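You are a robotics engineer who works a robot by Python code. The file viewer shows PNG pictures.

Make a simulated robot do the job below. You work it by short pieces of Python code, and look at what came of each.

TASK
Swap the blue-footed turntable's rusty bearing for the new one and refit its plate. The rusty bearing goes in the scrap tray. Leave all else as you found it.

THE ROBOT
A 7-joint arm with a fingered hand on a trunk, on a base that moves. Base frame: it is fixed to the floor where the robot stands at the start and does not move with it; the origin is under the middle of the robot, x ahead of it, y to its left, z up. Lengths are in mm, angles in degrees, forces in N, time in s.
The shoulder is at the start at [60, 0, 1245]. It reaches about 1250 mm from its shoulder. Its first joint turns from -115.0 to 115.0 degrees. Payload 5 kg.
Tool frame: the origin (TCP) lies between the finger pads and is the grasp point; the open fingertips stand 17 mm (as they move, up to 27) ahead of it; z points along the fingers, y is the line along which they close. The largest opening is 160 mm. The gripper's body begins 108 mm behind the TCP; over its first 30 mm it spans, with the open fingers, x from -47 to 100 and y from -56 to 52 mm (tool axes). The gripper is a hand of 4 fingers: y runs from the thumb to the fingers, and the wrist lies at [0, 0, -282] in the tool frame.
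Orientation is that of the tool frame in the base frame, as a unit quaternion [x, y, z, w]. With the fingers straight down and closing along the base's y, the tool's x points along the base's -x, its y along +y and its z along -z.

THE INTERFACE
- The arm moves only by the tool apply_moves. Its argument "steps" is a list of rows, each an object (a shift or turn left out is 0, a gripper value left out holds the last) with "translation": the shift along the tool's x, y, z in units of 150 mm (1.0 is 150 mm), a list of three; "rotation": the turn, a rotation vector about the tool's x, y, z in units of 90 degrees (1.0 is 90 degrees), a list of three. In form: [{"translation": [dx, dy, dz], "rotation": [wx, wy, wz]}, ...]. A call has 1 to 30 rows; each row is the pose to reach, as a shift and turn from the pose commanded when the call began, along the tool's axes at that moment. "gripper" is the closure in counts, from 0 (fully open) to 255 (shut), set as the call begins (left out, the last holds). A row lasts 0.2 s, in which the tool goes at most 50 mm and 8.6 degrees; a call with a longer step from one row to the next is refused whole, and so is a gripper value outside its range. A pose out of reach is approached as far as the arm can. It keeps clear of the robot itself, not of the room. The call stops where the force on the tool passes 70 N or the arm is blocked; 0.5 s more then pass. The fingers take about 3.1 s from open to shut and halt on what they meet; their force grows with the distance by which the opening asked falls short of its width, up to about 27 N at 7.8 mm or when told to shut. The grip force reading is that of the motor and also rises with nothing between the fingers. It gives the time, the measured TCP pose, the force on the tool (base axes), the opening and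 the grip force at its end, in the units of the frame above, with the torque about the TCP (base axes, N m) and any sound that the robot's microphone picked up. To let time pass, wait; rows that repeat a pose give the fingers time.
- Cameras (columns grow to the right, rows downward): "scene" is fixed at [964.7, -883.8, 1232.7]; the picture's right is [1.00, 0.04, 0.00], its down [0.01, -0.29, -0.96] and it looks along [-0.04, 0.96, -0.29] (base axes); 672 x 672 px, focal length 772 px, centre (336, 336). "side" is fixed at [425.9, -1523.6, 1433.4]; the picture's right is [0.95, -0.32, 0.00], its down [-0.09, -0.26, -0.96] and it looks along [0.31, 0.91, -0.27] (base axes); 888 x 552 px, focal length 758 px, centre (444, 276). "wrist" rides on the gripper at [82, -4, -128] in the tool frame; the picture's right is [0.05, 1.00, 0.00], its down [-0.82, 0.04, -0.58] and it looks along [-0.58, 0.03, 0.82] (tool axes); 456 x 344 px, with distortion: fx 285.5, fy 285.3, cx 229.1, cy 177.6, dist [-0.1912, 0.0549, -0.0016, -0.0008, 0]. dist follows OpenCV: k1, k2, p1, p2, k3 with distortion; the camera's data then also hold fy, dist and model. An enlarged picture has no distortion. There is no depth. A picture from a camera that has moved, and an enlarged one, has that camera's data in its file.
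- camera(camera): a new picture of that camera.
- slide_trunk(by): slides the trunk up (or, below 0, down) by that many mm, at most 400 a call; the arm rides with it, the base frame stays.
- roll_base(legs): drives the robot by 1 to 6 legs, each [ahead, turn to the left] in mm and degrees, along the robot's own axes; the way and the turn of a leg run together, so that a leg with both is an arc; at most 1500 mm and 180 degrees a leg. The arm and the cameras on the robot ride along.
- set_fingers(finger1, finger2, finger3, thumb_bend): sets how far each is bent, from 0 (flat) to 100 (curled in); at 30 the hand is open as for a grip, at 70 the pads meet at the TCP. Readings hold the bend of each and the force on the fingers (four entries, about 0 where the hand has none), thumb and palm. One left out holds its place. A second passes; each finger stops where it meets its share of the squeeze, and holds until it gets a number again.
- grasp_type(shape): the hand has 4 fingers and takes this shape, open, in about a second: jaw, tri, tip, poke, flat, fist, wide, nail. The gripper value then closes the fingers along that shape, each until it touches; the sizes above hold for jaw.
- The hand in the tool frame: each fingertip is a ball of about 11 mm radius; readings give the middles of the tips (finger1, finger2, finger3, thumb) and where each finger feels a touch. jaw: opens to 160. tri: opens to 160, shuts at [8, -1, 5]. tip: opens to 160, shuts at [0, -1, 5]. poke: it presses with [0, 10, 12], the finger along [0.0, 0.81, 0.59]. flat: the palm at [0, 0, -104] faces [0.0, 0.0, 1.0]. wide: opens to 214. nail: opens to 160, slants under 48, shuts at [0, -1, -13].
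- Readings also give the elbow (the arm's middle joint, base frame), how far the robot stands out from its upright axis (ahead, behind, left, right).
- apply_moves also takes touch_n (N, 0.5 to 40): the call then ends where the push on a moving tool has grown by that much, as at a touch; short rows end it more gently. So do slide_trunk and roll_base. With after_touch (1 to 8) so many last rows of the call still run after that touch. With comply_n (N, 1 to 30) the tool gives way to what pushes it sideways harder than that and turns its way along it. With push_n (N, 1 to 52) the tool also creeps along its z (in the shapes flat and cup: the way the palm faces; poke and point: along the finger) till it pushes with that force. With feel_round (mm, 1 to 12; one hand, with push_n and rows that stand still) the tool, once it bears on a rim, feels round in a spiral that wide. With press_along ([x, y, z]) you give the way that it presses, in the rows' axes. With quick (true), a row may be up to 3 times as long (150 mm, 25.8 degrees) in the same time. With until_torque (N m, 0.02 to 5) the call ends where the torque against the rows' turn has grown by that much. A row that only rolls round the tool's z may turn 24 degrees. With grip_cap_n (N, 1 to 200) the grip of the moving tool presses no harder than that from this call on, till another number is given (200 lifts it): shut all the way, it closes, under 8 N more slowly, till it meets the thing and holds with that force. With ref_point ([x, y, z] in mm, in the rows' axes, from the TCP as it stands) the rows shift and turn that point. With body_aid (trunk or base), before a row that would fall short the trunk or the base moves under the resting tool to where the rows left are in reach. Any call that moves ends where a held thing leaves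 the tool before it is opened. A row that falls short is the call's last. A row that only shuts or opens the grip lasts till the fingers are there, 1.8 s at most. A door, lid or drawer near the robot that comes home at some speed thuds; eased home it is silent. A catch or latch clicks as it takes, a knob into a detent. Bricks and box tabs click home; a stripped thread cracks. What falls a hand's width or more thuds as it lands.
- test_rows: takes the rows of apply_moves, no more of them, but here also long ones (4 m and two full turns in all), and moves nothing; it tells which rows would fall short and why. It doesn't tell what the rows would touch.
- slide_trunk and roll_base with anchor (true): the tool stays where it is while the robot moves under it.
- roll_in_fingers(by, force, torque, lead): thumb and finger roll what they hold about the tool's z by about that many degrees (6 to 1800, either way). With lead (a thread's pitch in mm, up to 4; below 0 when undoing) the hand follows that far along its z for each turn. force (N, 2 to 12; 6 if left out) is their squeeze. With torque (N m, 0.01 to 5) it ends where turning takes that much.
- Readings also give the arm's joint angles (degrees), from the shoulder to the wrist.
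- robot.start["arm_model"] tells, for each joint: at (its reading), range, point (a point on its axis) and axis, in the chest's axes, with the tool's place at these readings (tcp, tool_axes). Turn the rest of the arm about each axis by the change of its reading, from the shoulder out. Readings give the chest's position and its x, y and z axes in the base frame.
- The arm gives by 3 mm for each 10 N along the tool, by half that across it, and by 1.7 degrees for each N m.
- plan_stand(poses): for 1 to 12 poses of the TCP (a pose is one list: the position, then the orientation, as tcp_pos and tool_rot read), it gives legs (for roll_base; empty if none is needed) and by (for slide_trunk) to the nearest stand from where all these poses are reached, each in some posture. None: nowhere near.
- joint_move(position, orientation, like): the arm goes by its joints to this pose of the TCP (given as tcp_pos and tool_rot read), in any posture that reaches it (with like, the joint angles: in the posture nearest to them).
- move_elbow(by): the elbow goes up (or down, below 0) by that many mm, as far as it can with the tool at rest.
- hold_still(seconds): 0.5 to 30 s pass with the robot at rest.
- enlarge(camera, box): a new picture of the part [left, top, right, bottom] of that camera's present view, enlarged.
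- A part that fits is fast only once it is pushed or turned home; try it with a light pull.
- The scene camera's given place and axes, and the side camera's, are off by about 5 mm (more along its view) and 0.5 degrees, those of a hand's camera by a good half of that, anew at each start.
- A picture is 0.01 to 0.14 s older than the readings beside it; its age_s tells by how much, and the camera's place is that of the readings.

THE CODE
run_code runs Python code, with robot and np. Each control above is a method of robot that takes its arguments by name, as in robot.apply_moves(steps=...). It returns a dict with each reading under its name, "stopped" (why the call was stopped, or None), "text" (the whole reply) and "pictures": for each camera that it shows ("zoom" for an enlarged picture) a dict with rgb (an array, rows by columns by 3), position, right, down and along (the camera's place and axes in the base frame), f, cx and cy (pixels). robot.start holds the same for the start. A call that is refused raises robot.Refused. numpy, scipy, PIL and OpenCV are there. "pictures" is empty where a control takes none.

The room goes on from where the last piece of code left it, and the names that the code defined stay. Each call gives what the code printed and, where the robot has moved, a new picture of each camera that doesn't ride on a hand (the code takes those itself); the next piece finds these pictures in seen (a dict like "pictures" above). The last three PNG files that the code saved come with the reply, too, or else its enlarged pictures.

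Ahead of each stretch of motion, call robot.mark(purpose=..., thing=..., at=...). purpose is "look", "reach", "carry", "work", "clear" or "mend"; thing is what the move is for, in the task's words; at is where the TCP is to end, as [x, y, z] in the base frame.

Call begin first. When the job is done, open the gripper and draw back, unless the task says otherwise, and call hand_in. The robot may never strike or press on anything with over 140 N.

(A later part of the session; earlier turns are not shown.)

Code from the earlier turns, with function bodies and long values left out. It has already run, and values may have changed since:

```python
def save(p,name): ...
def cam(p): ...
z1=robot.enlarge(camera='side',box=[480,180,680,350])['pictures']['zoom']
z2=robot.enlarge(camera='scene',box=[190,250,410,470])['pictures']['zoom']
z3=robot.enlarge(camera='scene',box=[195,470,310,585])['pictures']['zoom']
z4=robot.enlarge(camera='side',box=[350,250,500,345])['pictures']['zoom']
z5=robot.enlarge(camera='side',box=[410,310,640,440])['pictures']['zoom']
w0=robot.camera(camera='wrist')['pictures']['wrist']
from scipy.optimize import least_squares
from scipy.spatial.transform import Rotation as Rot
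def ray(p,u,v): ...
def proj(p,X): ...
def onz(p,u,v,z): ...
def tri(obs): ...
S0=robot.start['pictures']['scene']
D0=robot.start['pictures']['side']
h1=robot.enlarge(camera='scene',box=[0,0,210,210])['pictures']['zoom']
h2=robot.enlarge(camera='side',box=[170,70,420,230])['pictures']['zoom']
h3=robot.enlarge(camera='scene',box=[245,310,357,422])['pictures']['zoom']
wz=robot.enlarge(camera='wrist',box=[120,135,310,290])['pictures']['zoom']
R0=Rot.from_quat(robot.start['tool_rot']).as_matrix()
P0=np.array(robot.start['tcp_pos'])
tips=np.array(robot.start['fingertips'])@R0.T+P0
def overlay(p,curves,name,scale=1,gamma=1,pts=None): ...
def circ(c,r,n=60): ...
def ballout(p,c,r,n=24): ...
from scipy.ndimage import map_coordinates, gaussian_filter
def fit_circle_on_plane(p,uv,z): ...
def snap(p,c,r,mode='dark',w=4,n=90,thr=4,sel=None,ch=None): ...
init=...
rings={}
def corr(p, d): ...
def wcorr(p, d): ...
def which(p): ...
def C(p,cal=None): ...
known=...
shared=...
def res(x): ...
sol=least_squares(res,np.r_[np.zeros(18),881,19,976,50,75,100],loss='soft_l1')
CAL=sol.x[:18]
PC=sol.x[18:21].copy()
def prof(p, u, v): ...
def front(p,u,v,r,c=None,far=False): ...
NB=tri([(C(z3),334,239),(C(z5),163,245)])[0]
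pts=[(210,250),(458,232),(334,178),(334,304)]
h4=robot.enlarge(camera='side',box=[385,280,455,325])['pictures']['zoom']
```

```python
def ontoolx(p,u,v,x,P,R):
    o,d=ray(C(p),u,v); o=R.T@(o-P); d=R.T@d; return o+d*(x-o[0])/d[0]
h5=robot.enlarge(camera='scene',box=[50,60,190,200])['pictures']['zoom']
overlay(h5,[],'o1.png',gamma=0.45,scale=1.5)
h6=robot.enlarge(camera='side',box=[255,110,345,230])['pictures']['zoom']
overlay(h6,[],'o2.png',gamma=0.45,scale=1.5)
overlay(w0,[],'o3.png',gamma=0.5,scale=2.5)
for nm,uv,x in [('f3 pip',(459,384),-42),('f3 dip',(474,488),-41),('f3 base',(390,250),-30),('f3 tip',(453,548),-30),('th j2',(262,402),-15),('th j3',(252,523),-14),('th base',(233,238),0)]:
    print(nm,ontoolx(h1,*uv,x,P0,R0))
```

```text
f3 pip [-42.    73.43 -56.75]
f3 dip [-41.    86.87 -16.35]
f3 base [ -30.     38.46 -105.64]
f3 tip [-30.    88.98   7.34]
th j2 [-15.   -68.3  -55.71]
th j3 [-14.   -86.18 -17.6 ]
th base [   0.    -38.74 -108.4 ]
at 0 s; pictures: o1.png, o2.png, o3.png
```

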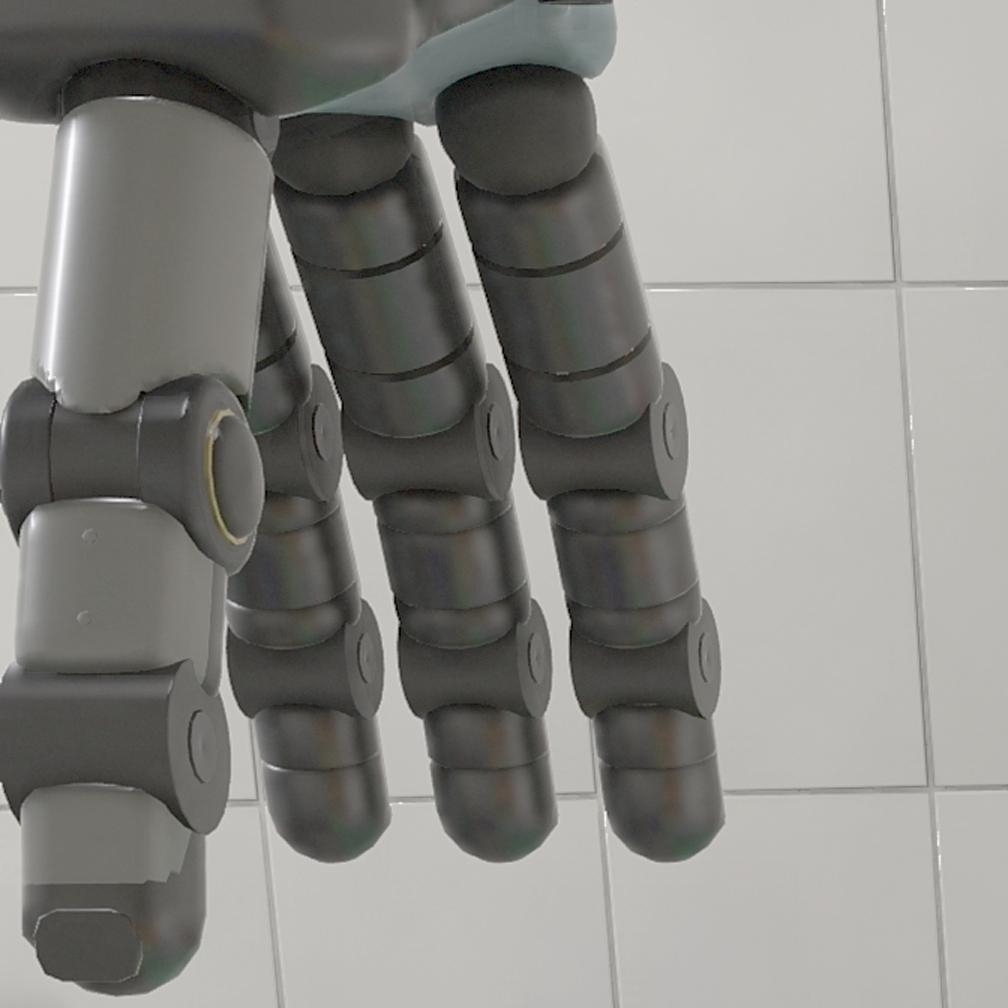

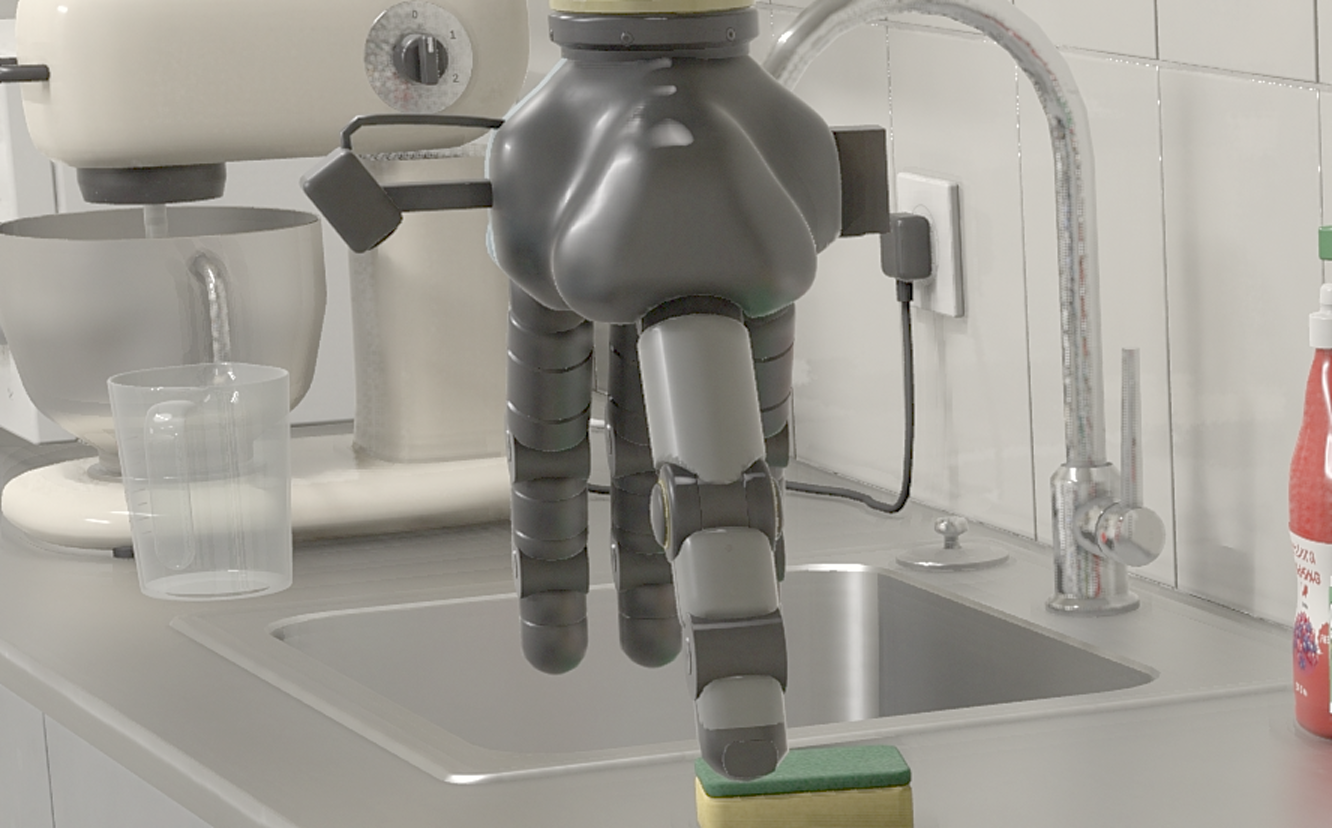

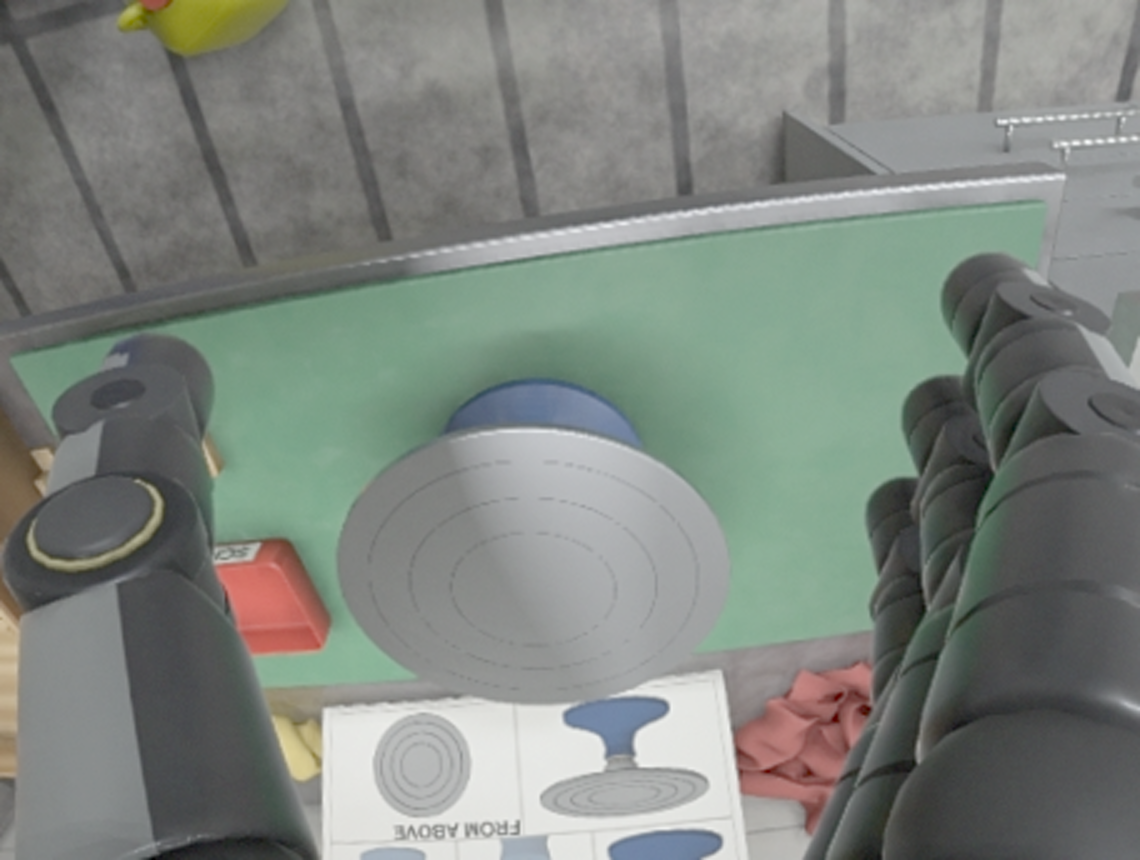

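```python
from scipy.spatial.transform import Slerp
from scipy.interpolate import CubicSpline, PchipInterpolator
TH=np.radians(11.8); U=np.array([np.cos(TH),np.sin(TH),0]); V=np.array([-np.sin(TH),np.cos(TH),0]); Z=np.array([0,0,1.])
def uv(X): return np.array([X@U,X@V,X[2]])
def xyz(u,v,z): return u*U+v*V+z*Z
for nm,(p,a,b,z) in dict(matBL=(S0,413,324,849),matBR=(S0,635,568,849),edge=(S0,141,660,843),edge2=(S0,172,340,843),trayFL=(S0,367,461,884),trayBL=(S0,469,454,884),trayBR=(S0,514,518,884),trayFR=(S0,390,532,884),cloth=(S0,457,335,850)).items():
    print(nm,uv(onz(C(p),a,b,z)))
print('PC',uv(PC),'NB',uv(NB))
AM=robot.start['arm_model']
def fk(q):
    R=np.eye(3); t=np.zeros(3); pts=[]
    for i in range(7):
        a=np.array(AM['axis'][i]); p=np.array(AM['point'][i]); pts.append(R@p+t)
        Ri=Rot.from_rotvec(a/np.linalg.norm(a)*np.radians(q[i]-AM['at'][i])).as_matrix()
        t=t+R@(p-Ri@p); R=R@Ri
    ch=np.array([0,0,1245.])
    return R@np.array(AM['tcp'])+t+ch, R@np.array(AM['tool_axes']).T, np.array(pts)+ch
LIM=np.array(AM['range'])
def ik(P,R,q0,w=0.05):
    def f(q):
        p,r,_=fk(q); return np.r_[p-P,np.degrees(Rot.from_matrix(r@R.T).as_rotvec())*5,w*(q-q0)]
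    s=least_squares(f,np.clip(q0,LIM[:,0]+.1,LIM[:,1]-.1),bounds=(LIM[:,0],LIM[:,1])); return s.x,np.linalg.norm(s.fun[:6])
def side_R(az,pitch,roll=0):
    # fingers below; az azimuth of tool z, pitch = downward tilt
    a=np.radians(az);p=np.radians(pitch)
    z=np.array([np.cos(a)*np.cos(p),np.sin(a)*np.cos(p),-np.sin(p)]); x=np.array([np.sin(a),-np.cos(a),0]); y=np.cross(z,x)
    return np.c_[x,y,z]@Rot.from_euler('z',roll,degrees=True).as_matrix()
CMD=[P0.copy(),R0.copy()]
def to_rows(poses,ref=None):
    P,R=CMD if ref is None else ref
    return [{'translation':list(map(float,R.T@(p-P)/150)),'rotation':list(map(float,np.degrees(Rot.from_matrix(R.T@r).as_rotvec())/90))} for p,r in poses]
def path(way,dmax=40,amax=7.5,start=None,nmin=1,ease=True):
    # smooth path through waypoints [(p,R)], eased at both ends
    st=CMD if start is None else start
    Ps=np.array([st[0]]+[w[0] for w in way]); Rs=Rot.from_matrix(np.array([st[1]]+[w[1] for w in way]))
    seg=[max(np.linalg.norm(Ps[i+1]-Ps[i])/dmax,np.degrees((Rs[i].inv()*Rs[i+1]).magnitude())/amax,1e-3) for i in range(len(way))]
    s=np.r_[0,np.cumsum(seg)]; f=PchipInterpolator(s,Ps,axis=0) if len(way)>1 else (lambda t: Ps[0]+np.outer(t/s[-1],Ps[1]-Ps[0]))
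    sl=Slerp(s,Rs); ss=np.linspace(0,s[-1],600); pp=f(ss); rr=sl(ss)
    c=np.r_[0,np.cumsum(np.maximum(np.maximum(np.linalg.norm(np.diff(pp,axis=0),axis=1)/dmax,np.degrees((rr[:-1].inv()*rr[1:]).magnitude())/amax),1e-9))]
    n=max(int(np.ceil(c[-1]+(1.5 if ease else 0)-1e-6)),nmin)
    wv=np.ones(n)
    if ease and n>=3: wv[0]=0.55; wv[-1]=0.3; wv[-2]=min(wv[-2],0.7)
    t=np.interp(np.cumsum(wv)/wv.sum()*c[-1],c,ss); t[-1]=s[-1]
    return list(zip(f(t),sl(t).as_matrix()))
for az in (0,11.8,25):
    Rg=side_R(az,8); d=np.array([np.cos(np.radians(az)),np.sin(np.radians(az)),0])
    pre=PC-d*175+Z*32
    ps=path([(pre,Rg)])
    q=np.array(AM['at'])
    for p,r in ps: q,e=ik(p,r,q)
    print(az,len(ps),q,e)
    print(robot.test_rows(steps=to_rows(ps+[(pre+d*110,Rg),(pre+d*110+Z*55,Rg),(xyz(720,60,1060),Rg),(xyz(720,60,925),Rg),(xyz(620,60,925),Rg)]))['text'])
```

```text
matBL [1103.31  195.39  849.  ]
matBR [1100.54 -542.58  849.  ]
edge [ 692.74 -577.56  843.  ]
edge2 [688.94 197.93 843.  ]
trayFL [ 902.48 -374.64  884.  ]
trayBL [1007.98 -377.6   884.  ]
trayBR [1005.66 -503.26  884.  ]
trayFR [ 894.83 -506.33  884.  ]
cloth [1157.73  116.67  850.  ]
PC [ 864.01 -158.78  975.08] NB [ 783.45 -438.29  876.45]
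0 17 [ -44.16   67.19  -39.37  139.39 -163.9    88.17   40.4 ] 0.00284967424013031
every row is in reach
fingertips at the last pose, as now bent (base frame): [[589.0, 156.0, 835.0], [589.0, 186.0, 835.0], [589.0, 216.0, 835.0], [611.0, 186.0, 1016.0]]
11.8 18 [  98.01  155.     80.24  137.51 -164.     47.69 -167.3 ] 1.2560903059965123
every row is in reach
fingertips at the last pose, as now bent (base frame): [[595.0, 155.0, 835.0], [589.0, 185.0, 835.0], [583.0, 214.0, 835.0], [611.0, 189.0, 1016.0]]
25 20 [  91.31  117.48   76.06  130.18 -164.     21.89 -135.63] 0.003521565043638671
every row is in reach
fingertips at the last pose, as now bent (base frame): [[602.0, 156.0, 835.0], [589.0, 184.0, 835.0], [577.0, 211.0, 835.0], [610.0, 193.0, 1016.0]]
at 0 s; pictures: scene, side
```

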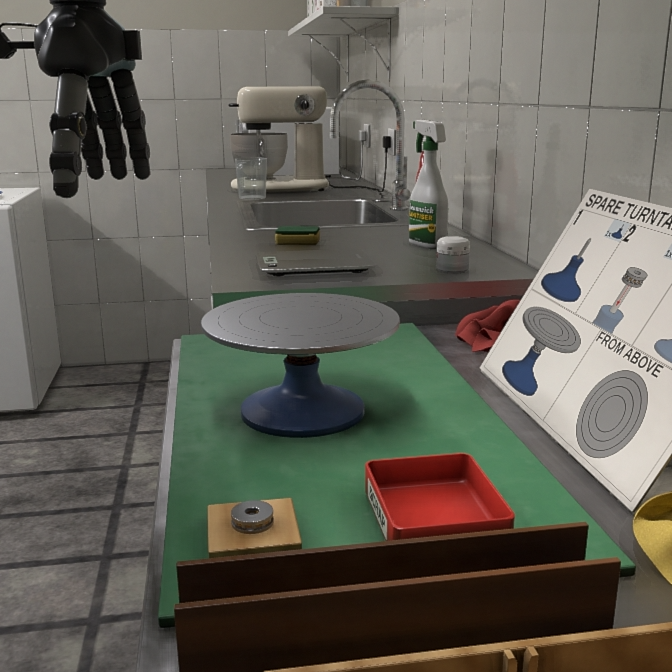

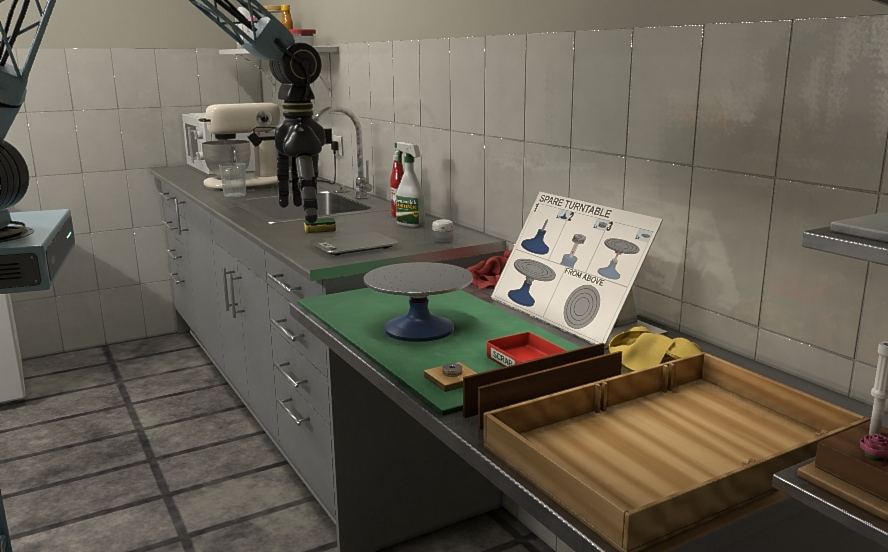

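```python
def ik3(P,R,q0,q3):
    def f(x):
        q=np.r_[x[:2],q3,x[2:]]; p,r,_=fk(q); return np.r_[p-P,np.degrees(Rot.from_matrix(r@R.T).as_rotvec())*5]
    s=least_squares(f,np.r_[q0[:2],q0[3:]]); return np.r_[s.x[:2],q3,s.x[2:]],np.linalg.norm(s.fun)
np.set_printoptions(precision=1,suppress=True,linewidth=160)
for az in (0,11.8,-15):
  d=np.array([np.cos(np.radians(az)),np.sin(np.radians(az)),0]); Rg=side_R(az,8)
  for nm,P in dict(pre=PC-d*175+Z*32,grasp=PC-d*60+Z*32,down=xyz(780,60,925)-d*60).items():
    for q3 in (-30,0,28):
        q,e=ik3(P,Rg,np.array([q3*.8,35,0,125,0,-60,-170.]),q3); print(az,nm,q,round(e,2),fk(q)[2][3])
def dls(ps,q,lam=2.0):
    out=[]
    pr=fk(q)[:2]
    for p,r in ps:
        sl=Slerp([0,1],Rot.from_matrix([pr[1],r]))
        for t in np.linspace(.2,1,5):
            pt=pr[0]+(p-pr[0])*t; rt=sl(t).as_matrix()
            for it in range(4):
                a,b,_=fk(q); e=np.r_[pt-a,np.degrees(Rot.from_matrix(rt@b.T).as_rotvec())*5]
                J=np.zeros((6,7))
                for i in range(7):
                    qq=q.copy(); qq[i]+=.01; a2,b2,_=fk(qq); J[:,i]=np.r_[a2-a,np.degrees(Rot.from_matrix(b2@b.T).as_rotvec())*5]/.01
                q=q+J.T@np.linalg.solve(J@J.T+lam**2*.05*np.eye(6),e)
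        pr=(p,r); out.append(q.copy())
    return np.array(out)
Rg=side_R(11.8,8)
print(dls(path([(PC-U*175+Z*32,Rg)]),np.array(AM['at'])))
```

```text
0 pre [ -34.3   61.1  -30.   139.4   13.   -91.1 -150.7] 0.0 [ 447.7  238.7 1454. ]
0 pre [  -3.3   53.9    0.   139.4    3.3  -95.2 -179.2] 0.0 [ 487.8   24.9 1504.6]
0 pre [  25.6   60.    28.   139.4   -6.4  -94.5 -205.9] 0.0 [ 476.  -176.7 1461.3]
0 grasp [ -30.1   60.   -30.   125.2    9.2  -78.2 -154.2] 0.0 [ 460.7  207.7 1462.4]
0 grasp [  -2.5   53.7    0.   125.2    2.5  -80.9 -180. ] 0.0 [ 487.2   18.9 1506.1]
0 grasp [  23.2   59.1   28.   125.2   -4.   -80.6 -204. ] 0.0 [ 479.6 -158.2 1468.6]
0 down [ -63.3   72.2  -30.   127.9   41.5  -72.6 -147.5] 0.0 [ 297.7  425.2 1361.9]
0 down [ -31.8   64.2    0.   127.9   31.5  -92.2 -173.7] 0.0 [ 457.8  246.5 1423.8]
0 down [  -2.4   71.1   28.   127.9   14.9 -104.3 -201.5] 0.0 [ 543.3   40.2 1370.7]
11.8 pre [ -19.6   60.6  -30.   137.6  -10.8 -100.5 -157.1] 0.0 [ 494.1  131.8 1457.5]
11.8 pre [  10.8   53.6    0.   137.6  -22.4  -92.3 -184.3] 0.0 [ 479.7  -80.5 1506.6]
11.8 pre [  39.3   59.6   28.   137.6  -28.8  -80.9 -207.8] 0.0 [ 421.2 -269.2 1464.5]
11.8 grasp [ -21.7   60.1  -30.   124.    -9.   -85.9 -154.5] 0.0 [ 487.1  146.8 1461.8]
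11.8 grasp [   5.6   53.8    0.   124.   -17.5  -79.9 -179.3] 0.0 [ 486.2  -42.2 1505. ]
11.8 grasp [  31.2   59.2   28.   124.   -22.7  -71.8 -202.1] 0.0 [ 453.9 -215.  1467.8]
11.8 down [ -55.2   73.1  -30.   130.7   24.8  -86.5 -145. ] 0.0 [ 356.2  388.8 1354.8]
11.8 down [ -22.5   64.6    0.   130.7   10.7  -97.1 -177.1] 0.0 [ 493.7  179.7 1419.9]
11.8 down [   8.    71.9   28.   130.7   -5.7  -98.5 -208.7] 0.0 [ 544.3  -47.6 1364.1]
-15 pre [ -49.8   60.2  -30.   134.7   40.   -71.8 -153.3] 0.0 [ 367.8  331.  1461. ]
-15 pre [ -20.1   53.3    0.   134.7   34.7  -88.6 -175.4] 0.0 [ 460.2  146.3 1508.5]
-15 pre [   7.7   59.2   28.   134.7   24.3 -101.3 -197.5] 0.0 [ 507.   -39.8 1467.8]
-15 grasp [ -39.5   60.3  -30.   122.2   32.9  -65.8 -159. ] 0.0 [ 422.3  270.8 1460.3]
-15 grasp [ -12.5   54.1    0.   122.2   27.8  -78.7 -181.8] 0.0 [ 479.2   93.1 1503.2]
-15 grasp [  12.7   59.4   28.   122.2   19.2  -88.1 -203.2] 0.0 [ 502.5  -78.9 1466.4]
-15 down [ -69.1   71.2  -30.   120.5   64.6  -58.6 -160.7] 0.0 [ 252.5  445.  1370.9]
-15 down [ -40.1   63.8    0.   120.5   54.7  -84.5 -176.4] 0.0 [ 417.2  300.5 1426.8]
-15 down [ -12.9   70.1   28.   120.5   39.2 -104.8 -195.3] 0.0 [ 525.6  127.6 1378.8]
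[[  19.5   20.6   27.9  113.8  -16.1   46.7  -75.1]
 [  17.3   19.6   26.6  116.8  -22.3   41.2  -74. ]
 [  14.6   18.7   24.5  120.   -29.8   35.6  -71.3]
 [  10.8   18.1   21.1  123.2  -39.5   30.   -66.4]
 [   5.4   17.7   15.8  126.5  -52.6   24.6  -57.8]
 [  -1.5   17.8    8.6  129.7  -71.9   20.2  -42.8]
 [  -5.2   18.7    4.7  132.8  -98.8   19.6  -20.5]
 [  -2.    20.4    8.3  135.7 -121.8   25.    -3.3]
 [   1.5   22.8   11.6  138.2 -136.9   32.6    5.5]
 [   3.8   25.8   13.   140.4 -148.    41.     9.6]
 [   5.3   29.3   12.9  142.1 -157.1   49.8   11.1]
 [   6.3   33.3   11.8  143.1 -165.2   58.5   10.8]
 [   7.2   37.5    9.9  143.5 -172.8   66.9    9.2]
 [   7.9   41.7    7.4  143.1 -180.3   74.7    6.8]
 [   8.5   45.9    4.5  141.9 -187.7   81.6    3.8]
 [   8.9   49.9    1.5  140.1 -194.9   87.7    0.5]
 [   9.    52.5   -0.8  138.4 -199.8   91.4   -1.8]
 [   9.1   53.6   -1.7  137.6 -201.9   92.9   -2.9]]
at 0 s; pictures: none, as the robot has not moved
```

```python
def show(r,extra=()):
    for k in ('stopped','time','tcp_pos','tool_rot','wrist_force','wrist_torque','grip_width','grasp_force','bend','finger forces','fingertips','joint angles')+tuple(extra):
        if k in r: print(k,r[k])
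    known=set(robot.start.keys())
    for k in r:
        if k not in known: print('+',k,r[k])
def pose(r): return np.array(r['tcp_pos'],float),Rot.from_quat(r['tool_rot']).as_matrix()
pre=PC-U*180+Z*32
robot.mark(purpose='reach',thing="turntable's plate",at=list(map(float,pre)))
r=robot.set_fingers(finger1=50,finger2=50,finger3=50,thumb_bend=78)
print(r['text'])
h7=robot.enlarge(camera='scene',box=[30,50,180,200])['pictures']['zoom']
overlay(h7,[],'o1.png',gamma=0.45,scale=1.5)
w1=robot.camera(camera='wrist')['pictures']['wrist']; overlay(w1,[],'o2.png',gamma=0.5,scale=2.5)
```

```text
time: 1.3
tcp_pos: [637.7, 30.3, 1148.1]
tool_rot: [0.0, 1.0, 0.0, 0.0]
wrist_force: [0.0, -0.5, 0.1]
mean force: [0.0, -0.03, 0.02]
wrist_torque: [0.01, 0.01, 0.0]
grip_width: 86.5
grasp_force: 0.0
shape: fingers
bend: [42.0, 42.0, 42.0, 75.0]
finger forces: [0.0, 0.1, 0.1, 0.0, 0.0, 0.0]
fingertips: [[30.5, 66.0, 9.4], [-0.4, 64.7, 9.2], [-30.0, 64.7, 9.7], [-0.5, -30.9, 15.5]]
joint angles: [20.5, 21.2, 28.4, 112.3, -13.0, 49.6, -75.3]
elbow: [268.4, -54.7, 1694.4]
trunk travel left (down, up): [-600.0, 390.0]
robot x, y, heading: [-2.0, -2.1, 0.1]
stands out: [700.0, 310.0, 350.0, 350.0]
chest position: [-0.6, 0.7, 1245.5]
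chest axes: [[1.0, 0.0, -0.0001], [0.0, 1.0, -0.0001], [0.0001, 0.0001, 1.0]]
at 1 s; pictures: scene, side, o1.png, o2.png
```

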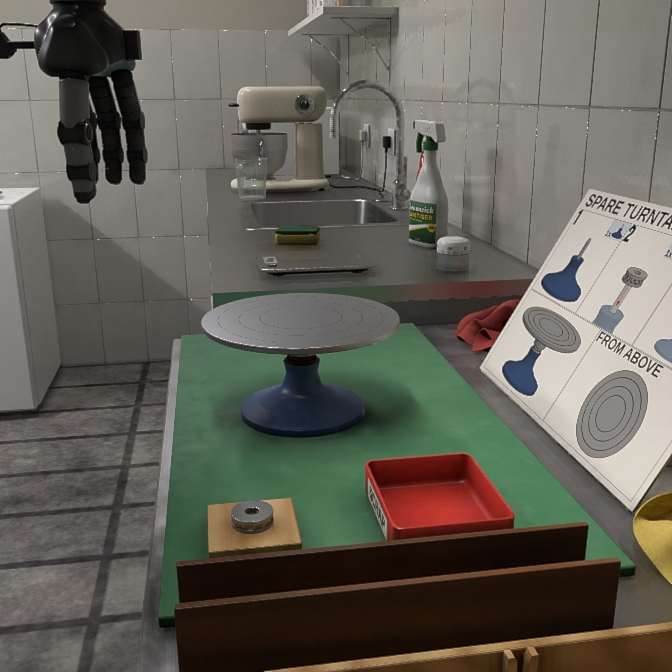

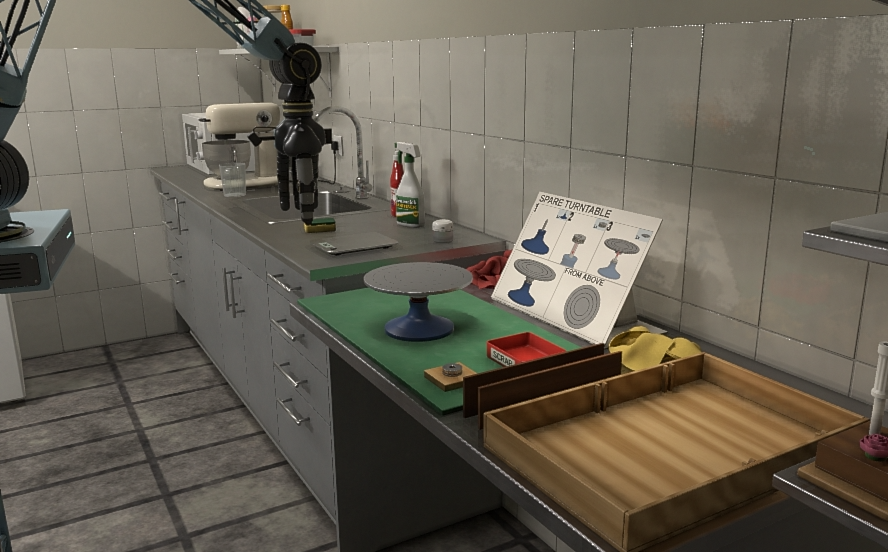

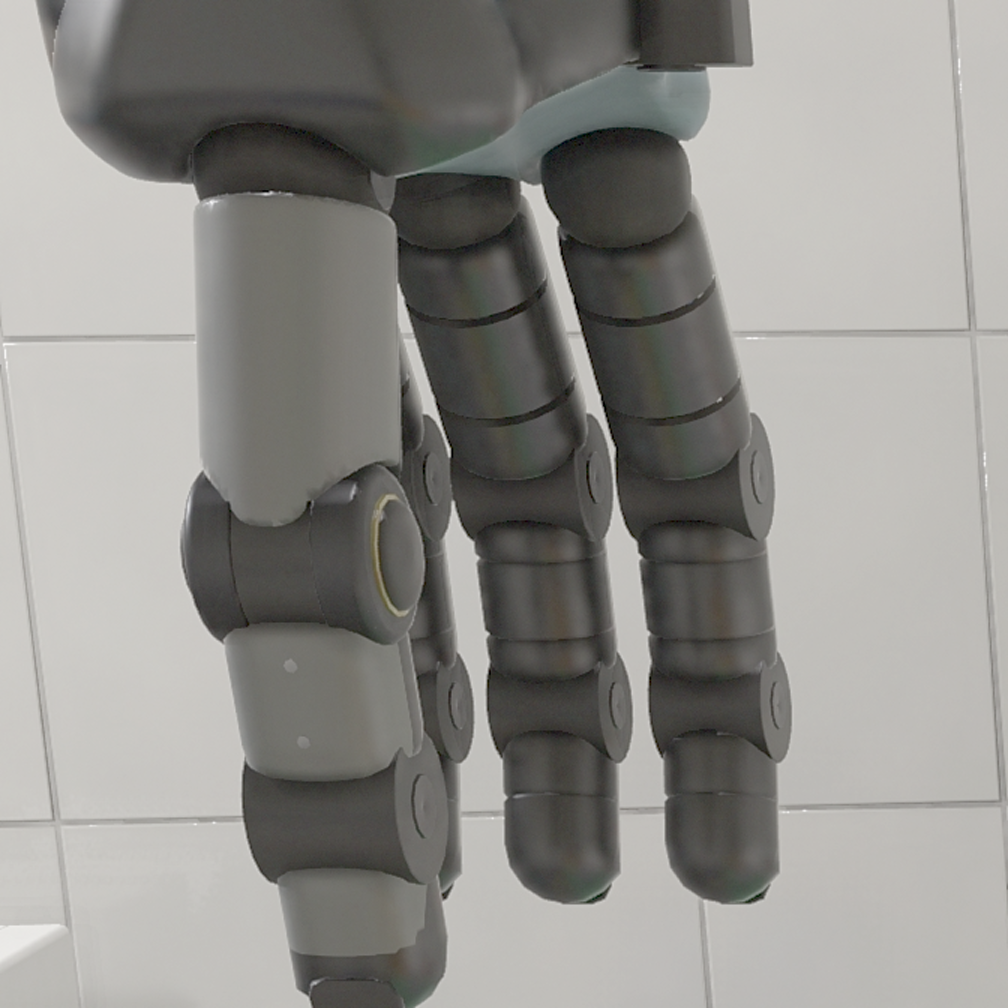

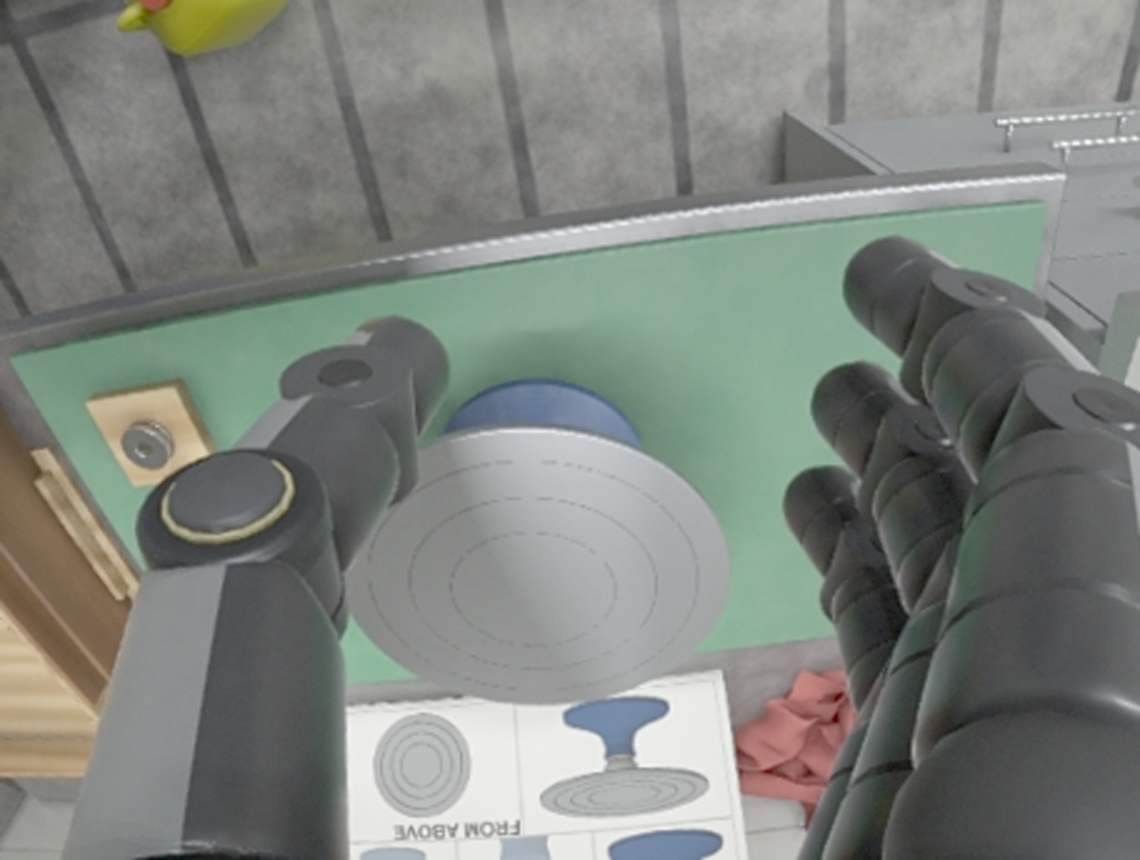

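```python
r=robot.camera(camera='wrist'); print(r['text']); print(r.keys())
w1=r['pictures']['wrist']; overlay(w1,[],'o2.png',gamma=0.5,scale=2.5)
t=robot.test_rows(steps=[{'translation':[0,0,0]}]); print(t['text'])
```

```text
taken
dict_keys(['stopped', 'text', 'taken', 'pictures'])
every row is in reach
fingertips at the last pose, as now bent (base frame): [[607.0, 95.0, 1138.0], [637.0, 95.0, 1138.0], [667.0, 95.0, 1138.0], [638.0, -1.0, 1133.0]]
at 1 s; pictures: scene, side, o2.png
```

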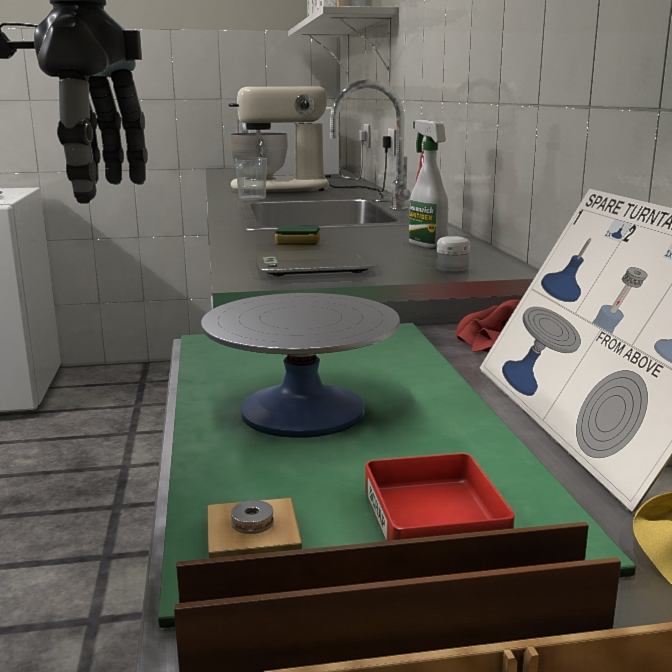

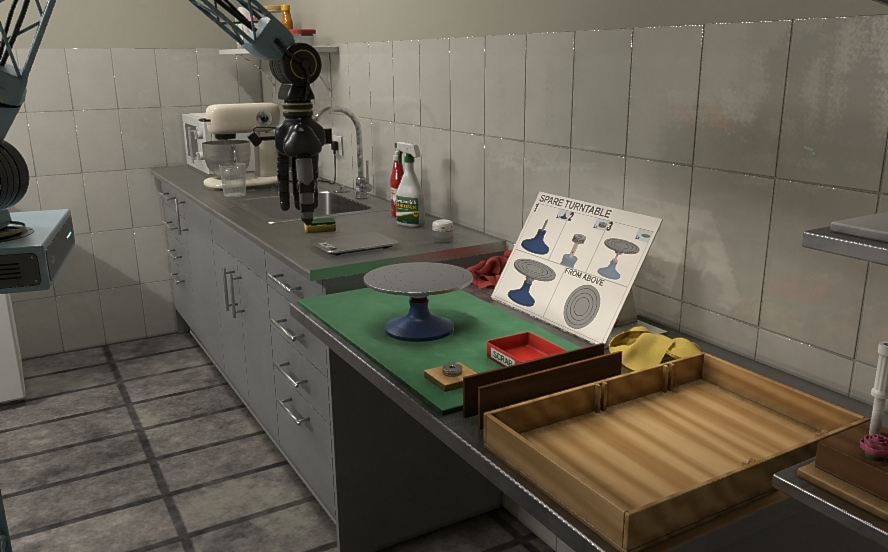

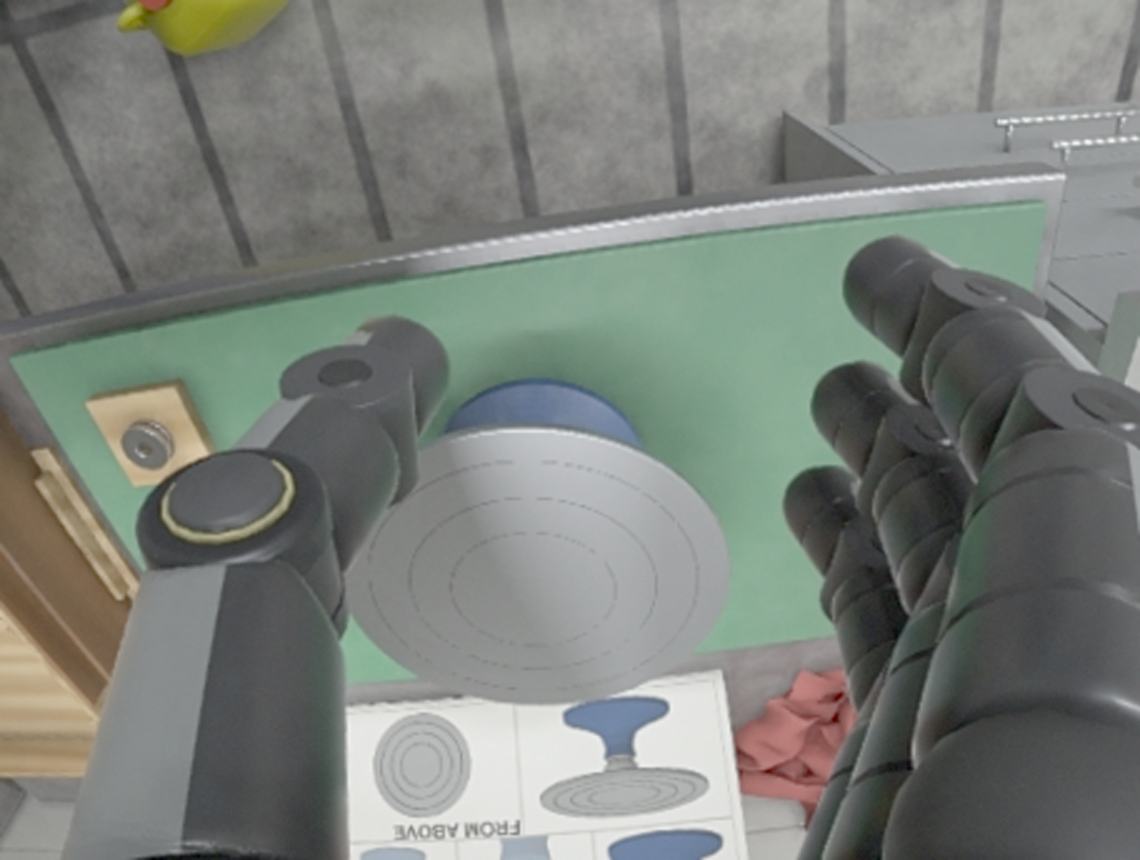

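```python
for nm,uv_,x in [('f3 pip',(760,476),-42),('f3 dip',(777,706),-41),('f3 base',(617,180),-30),('f3 tip',(722,848),-30),('th j2',(398,556),-15),('th j3',(424,806),-14)]:
    print(nm,ontoolx(h7,uv_[0]/1.5,uv_[1]/1.5,x,P0,R0))
for nm,uv_,x in [('f1 pip',(1106,406),42),('f1 dip',(987,289),41),('th j2',(228,496),15),('th j3',(345,372),14)]:
    print('wrist',nm,ontoolx(w1,uv_[0]/2.5,uv_[1]/2.5,x,P0,R0))
for nm,uv_,x in [('f1 pip',(1118,408),42),('f1 dip',(1052,301),41),('th j2',(96,522),15),('th j3',(118,394),14)]:
    print('wrist0',nm,ontoolx(w0,uv_[0]/2.5,uv_[1]/2.5,x,P0,R0))
Rg=side_R(11.8,0); pre=PC-U*185+Z*40
qg,e=ik3(pre,Rg,np.array([-20,60,0,135,-10,-100,-157.]),-30); print(qg,e)
qs=np.array(AM['at'])
for t in np.linspace(0,1,11):
    p,R,pts=fk(qs+(qg-qs)*t); T=np.array([[30,65,9],[-30,65,9],[0,-31,15],[95,0,-128]])@R.T+p
    print(round(t,1),p,T[:,2],np.linalg.norm(T[:,:2]-PC[:2],axis=1),pts[3])
```

```text
f3 pip [-42.   71.6 -55.8]
f3 dip [-41.   74.6 -14.1]
f3 base [ -30.    38.7 -107.1]
f3 tip [-30.   69.1  11.6]
th j2 [-15.  -47.9 -47.4]
th j3 [-14.  -44.4  -6.9]
wrist f1 pip [ 42.   69.1 -56.1]
wrist f1 dip [ 41.   73.3 -15.2]
wrist th j2 [ 15.  -50.3 -48.4]
wrist th j3 [ 14.  -42.7  -9. ]
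wrist0 f1 pip [ 42.   70.7 -56.5]
wrist0 f1 dip [ 41.   85.5 -17.6]
wrist0 th j2 [ 15.  -68.3 -55.9]
wrist0 th j3 [ 14.  -84.6 -19.8]
[ -20.3   66.   -30.   136.8   -4.5 -111.7 -154.4] 1.5856535395770924e-12
0.0 [ 637.4   30.4 1148.3] [1139.3 1139.3 1133.3 1276.3] [280.8 223.5 241.8 335.9] [ 269.3  -56.5 1696.8]
0.1 [ 678.4   37.4 1086. ] [1075.5 1084.3 1069.8 1198.4] [248.  195.5 194.7 311.4] [ 306.5  -55.5 1677.7]
0.2 [ 711.6   39.3 1031.3] [1015.6 1033.4 1016.1 1125.3] [219.9 174.3 156.  291.9] [ 342.5  -49.2 1656. ]
0.3 [736.7  34.9 985.5] [ 961.7  987.6  973.3 1060. ] [195.5 157.6 126.4 277.8] [ 376.4  -37.9 1631.7]
0.4 [753.5  24.7 950.5] [ 916.3  948.5  943.1 1005.6] [174.5 144.  107.1 269.7] [ 407.6  -21.8 1605.3]
0.5 [762.5  10.3 927.8] [882.4 918.2 926.8 965.1] [158.1 133.9  99.2 268.4] [ 435.4   -1.4 1576.8]
0.6 [764.   -5.8 919. ] [862.6 898.8 925.4 941. ] [148.8 129.3 101.8 273.7] [ 459.4   22.6 1546.7]
0.7 [758.4 -19.9 924.6] [859.3 891.9 938.7 934.7] [148.3 131.9 111.4 284.4] [ 479.    49.8 1515.1]
0.8 [745.8 -28.4 944.1] [873.5 898.5 965.4 946.4] [155.3 141.8 124.9 298.2] [ 494.    79.4 1482.3]
0.9 [725.8 -28.  975.3] [ 904.6  918.4 1002.6  974.4] [166.1 157.7 142.8 312.7] [ 504.2  110.7 1448.5]
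1.0 [ 697.1  -16.6 1015.1] [ 950.1  950.1 1046.1 1015.1] [178.5 178.5 170.  327.1] [ 509.4  143.1 1414. ]
at 1 s; pictures: none, as the robot has not moved
```

```python
r=robot.hold_still(seconds=1.0); show(r)
```

```text
stopped None
time 2.3
tcp_pos [637.7, 30.3, 1148.1]
tool_rot [0.0, 1.0, 0.0, 0.0]
wrist_force [-0.2, 0.2, -0.1]
wrist_torque [-0.01, -0.01, -0.03]
grip_width 43.3
grasp_force 0.1
bend [50.0, 50.0, 50.0, 78.0]
finger forces [0.0, 0.0, 0.0, 0.0, 0.1, 0.0]
fingertips [[30.2, 51.2, 6.1], [-1.0, 51.4, 5.7], [-29.6, 51.1, 5.9], [-0.4, 2.1, -3.5]]
joint angles [20.5, 21.2, 28.4, 112.3, -13.0, 49.6, -75.3]
+ mean force [0.14, 0.18, 0.03]
at 2 s; pictures: scene, side
```

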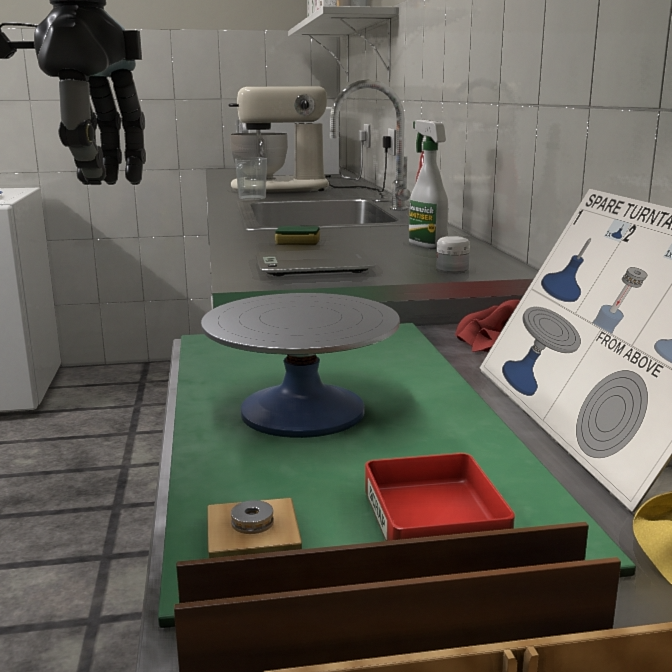

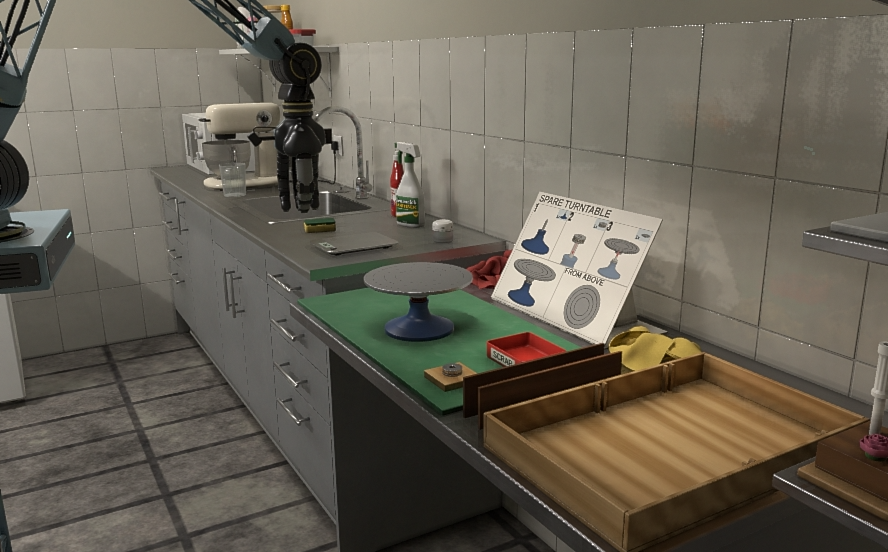

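```python
h8=robot.enlarge(camera='scene',box=[30,50,180,200])['pictures']['zoom']
overlay(h8,[],'o1.png',gamma=0.45,scale=1.5)
w2=robot.camera(camera='wrist')['pictures']['wrist']; overlay(w2,[],'o2.png',gamma=0.5,scale=2.5)
```

```text
at 2 s; pictures: o1.png, o2.png
```

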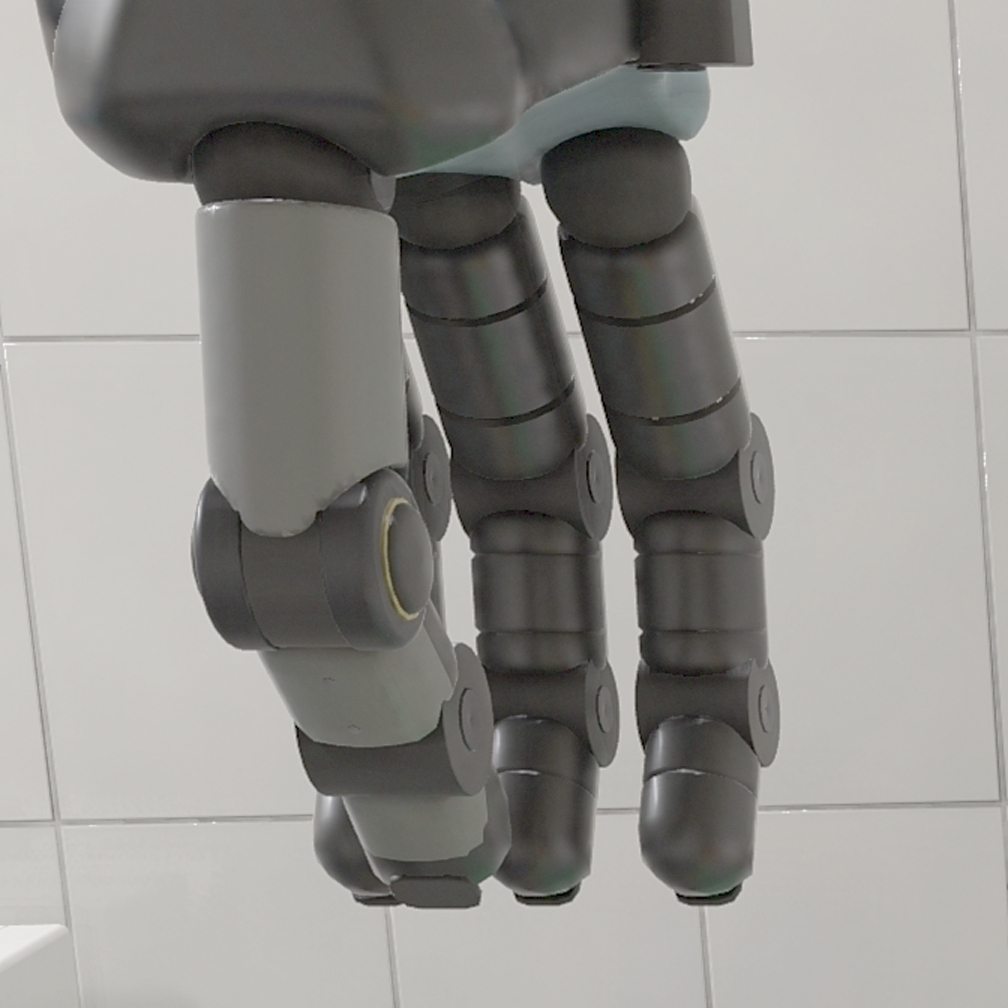

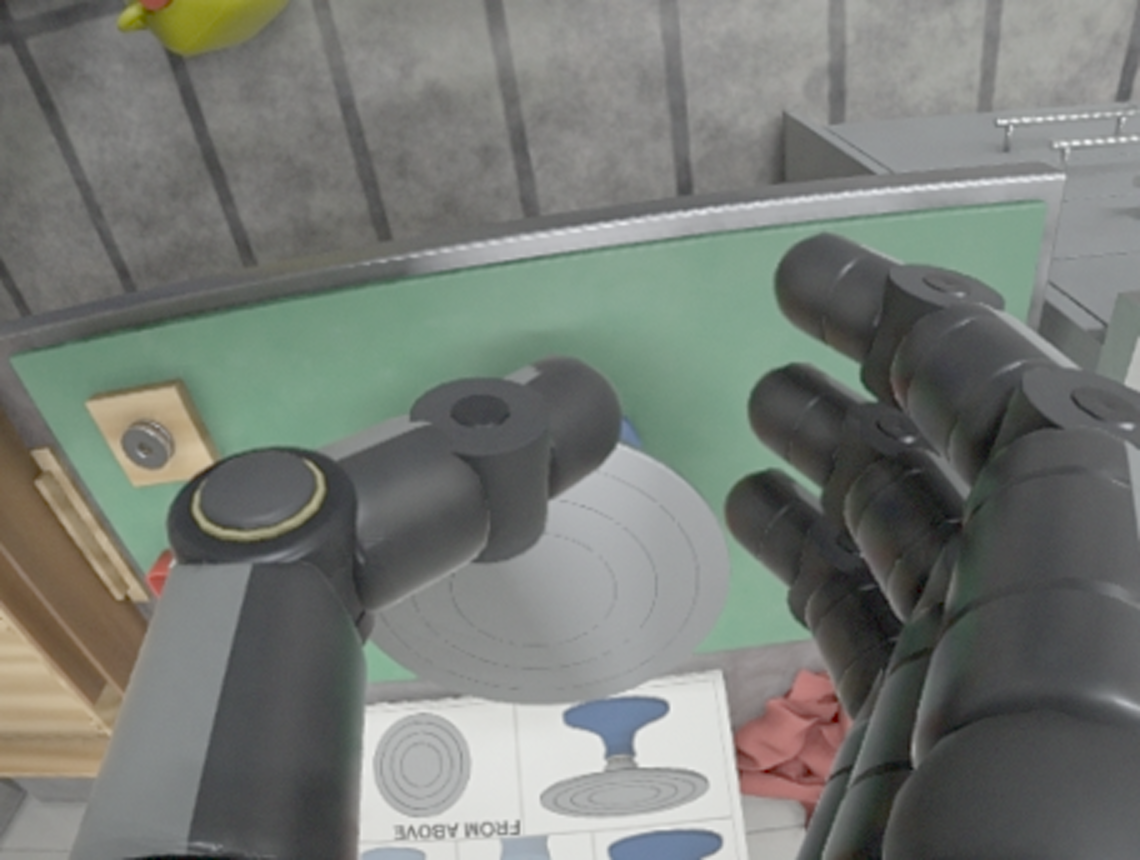

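```python
for nm,uv_,x in [('f3 pip',(760,476),-42),('f3 dip',(766,712),-41),('f3 tip',(697,838),-30),('th j2',(406,558),-15),('th j3',(471,718),-14)]:
    print(nm,ontoolx(h8,uv_[0]/1.5,uv_[1]/1.5,x,P0,R0))
for nm,uv_,x in [('f1 pip',(1104,406),42),('f1 dip',(945,287),41),('th j2',(259,493),15),('th j3',(480,411),14),('f1tip',(829,288),30),('f2tip',(794,409),0),('f3tip',(766,511),-30),('thtip',(566,411),0)]:
    print('wrist',nm,ontoolx(w2,uv_[0]/2.5,uv_[1]/2.5,x,P0,R0))
```

```text
f3 pip [-42.   71.6 -55.8]
f3 dip [-41.   66.9 -13.6]
f3 tip [-30.   53.8   8.2]
th j2 [-15.  -44.2 -46.9]
th j3 [-14.  -17.1 -19.1]
wrist f1 pip [ 42.   68.6 -56.2]
wrist f1 dip [ 41.   64.1 -16.3]
wrist th j2 [ 15.  -45.9 -47.3]
wrist th j3 [ 14.  -15.5 -20.9]
wrist f1tip [30.  52.4  6.5]
wrist f2tip [ 0.  52.   7.5]
wrist f3tip [-30.   51.8   7.1]
wrist thtip [0.  0.2 2.3]
at 2 s; pictures: none, as the robot has not moved
```

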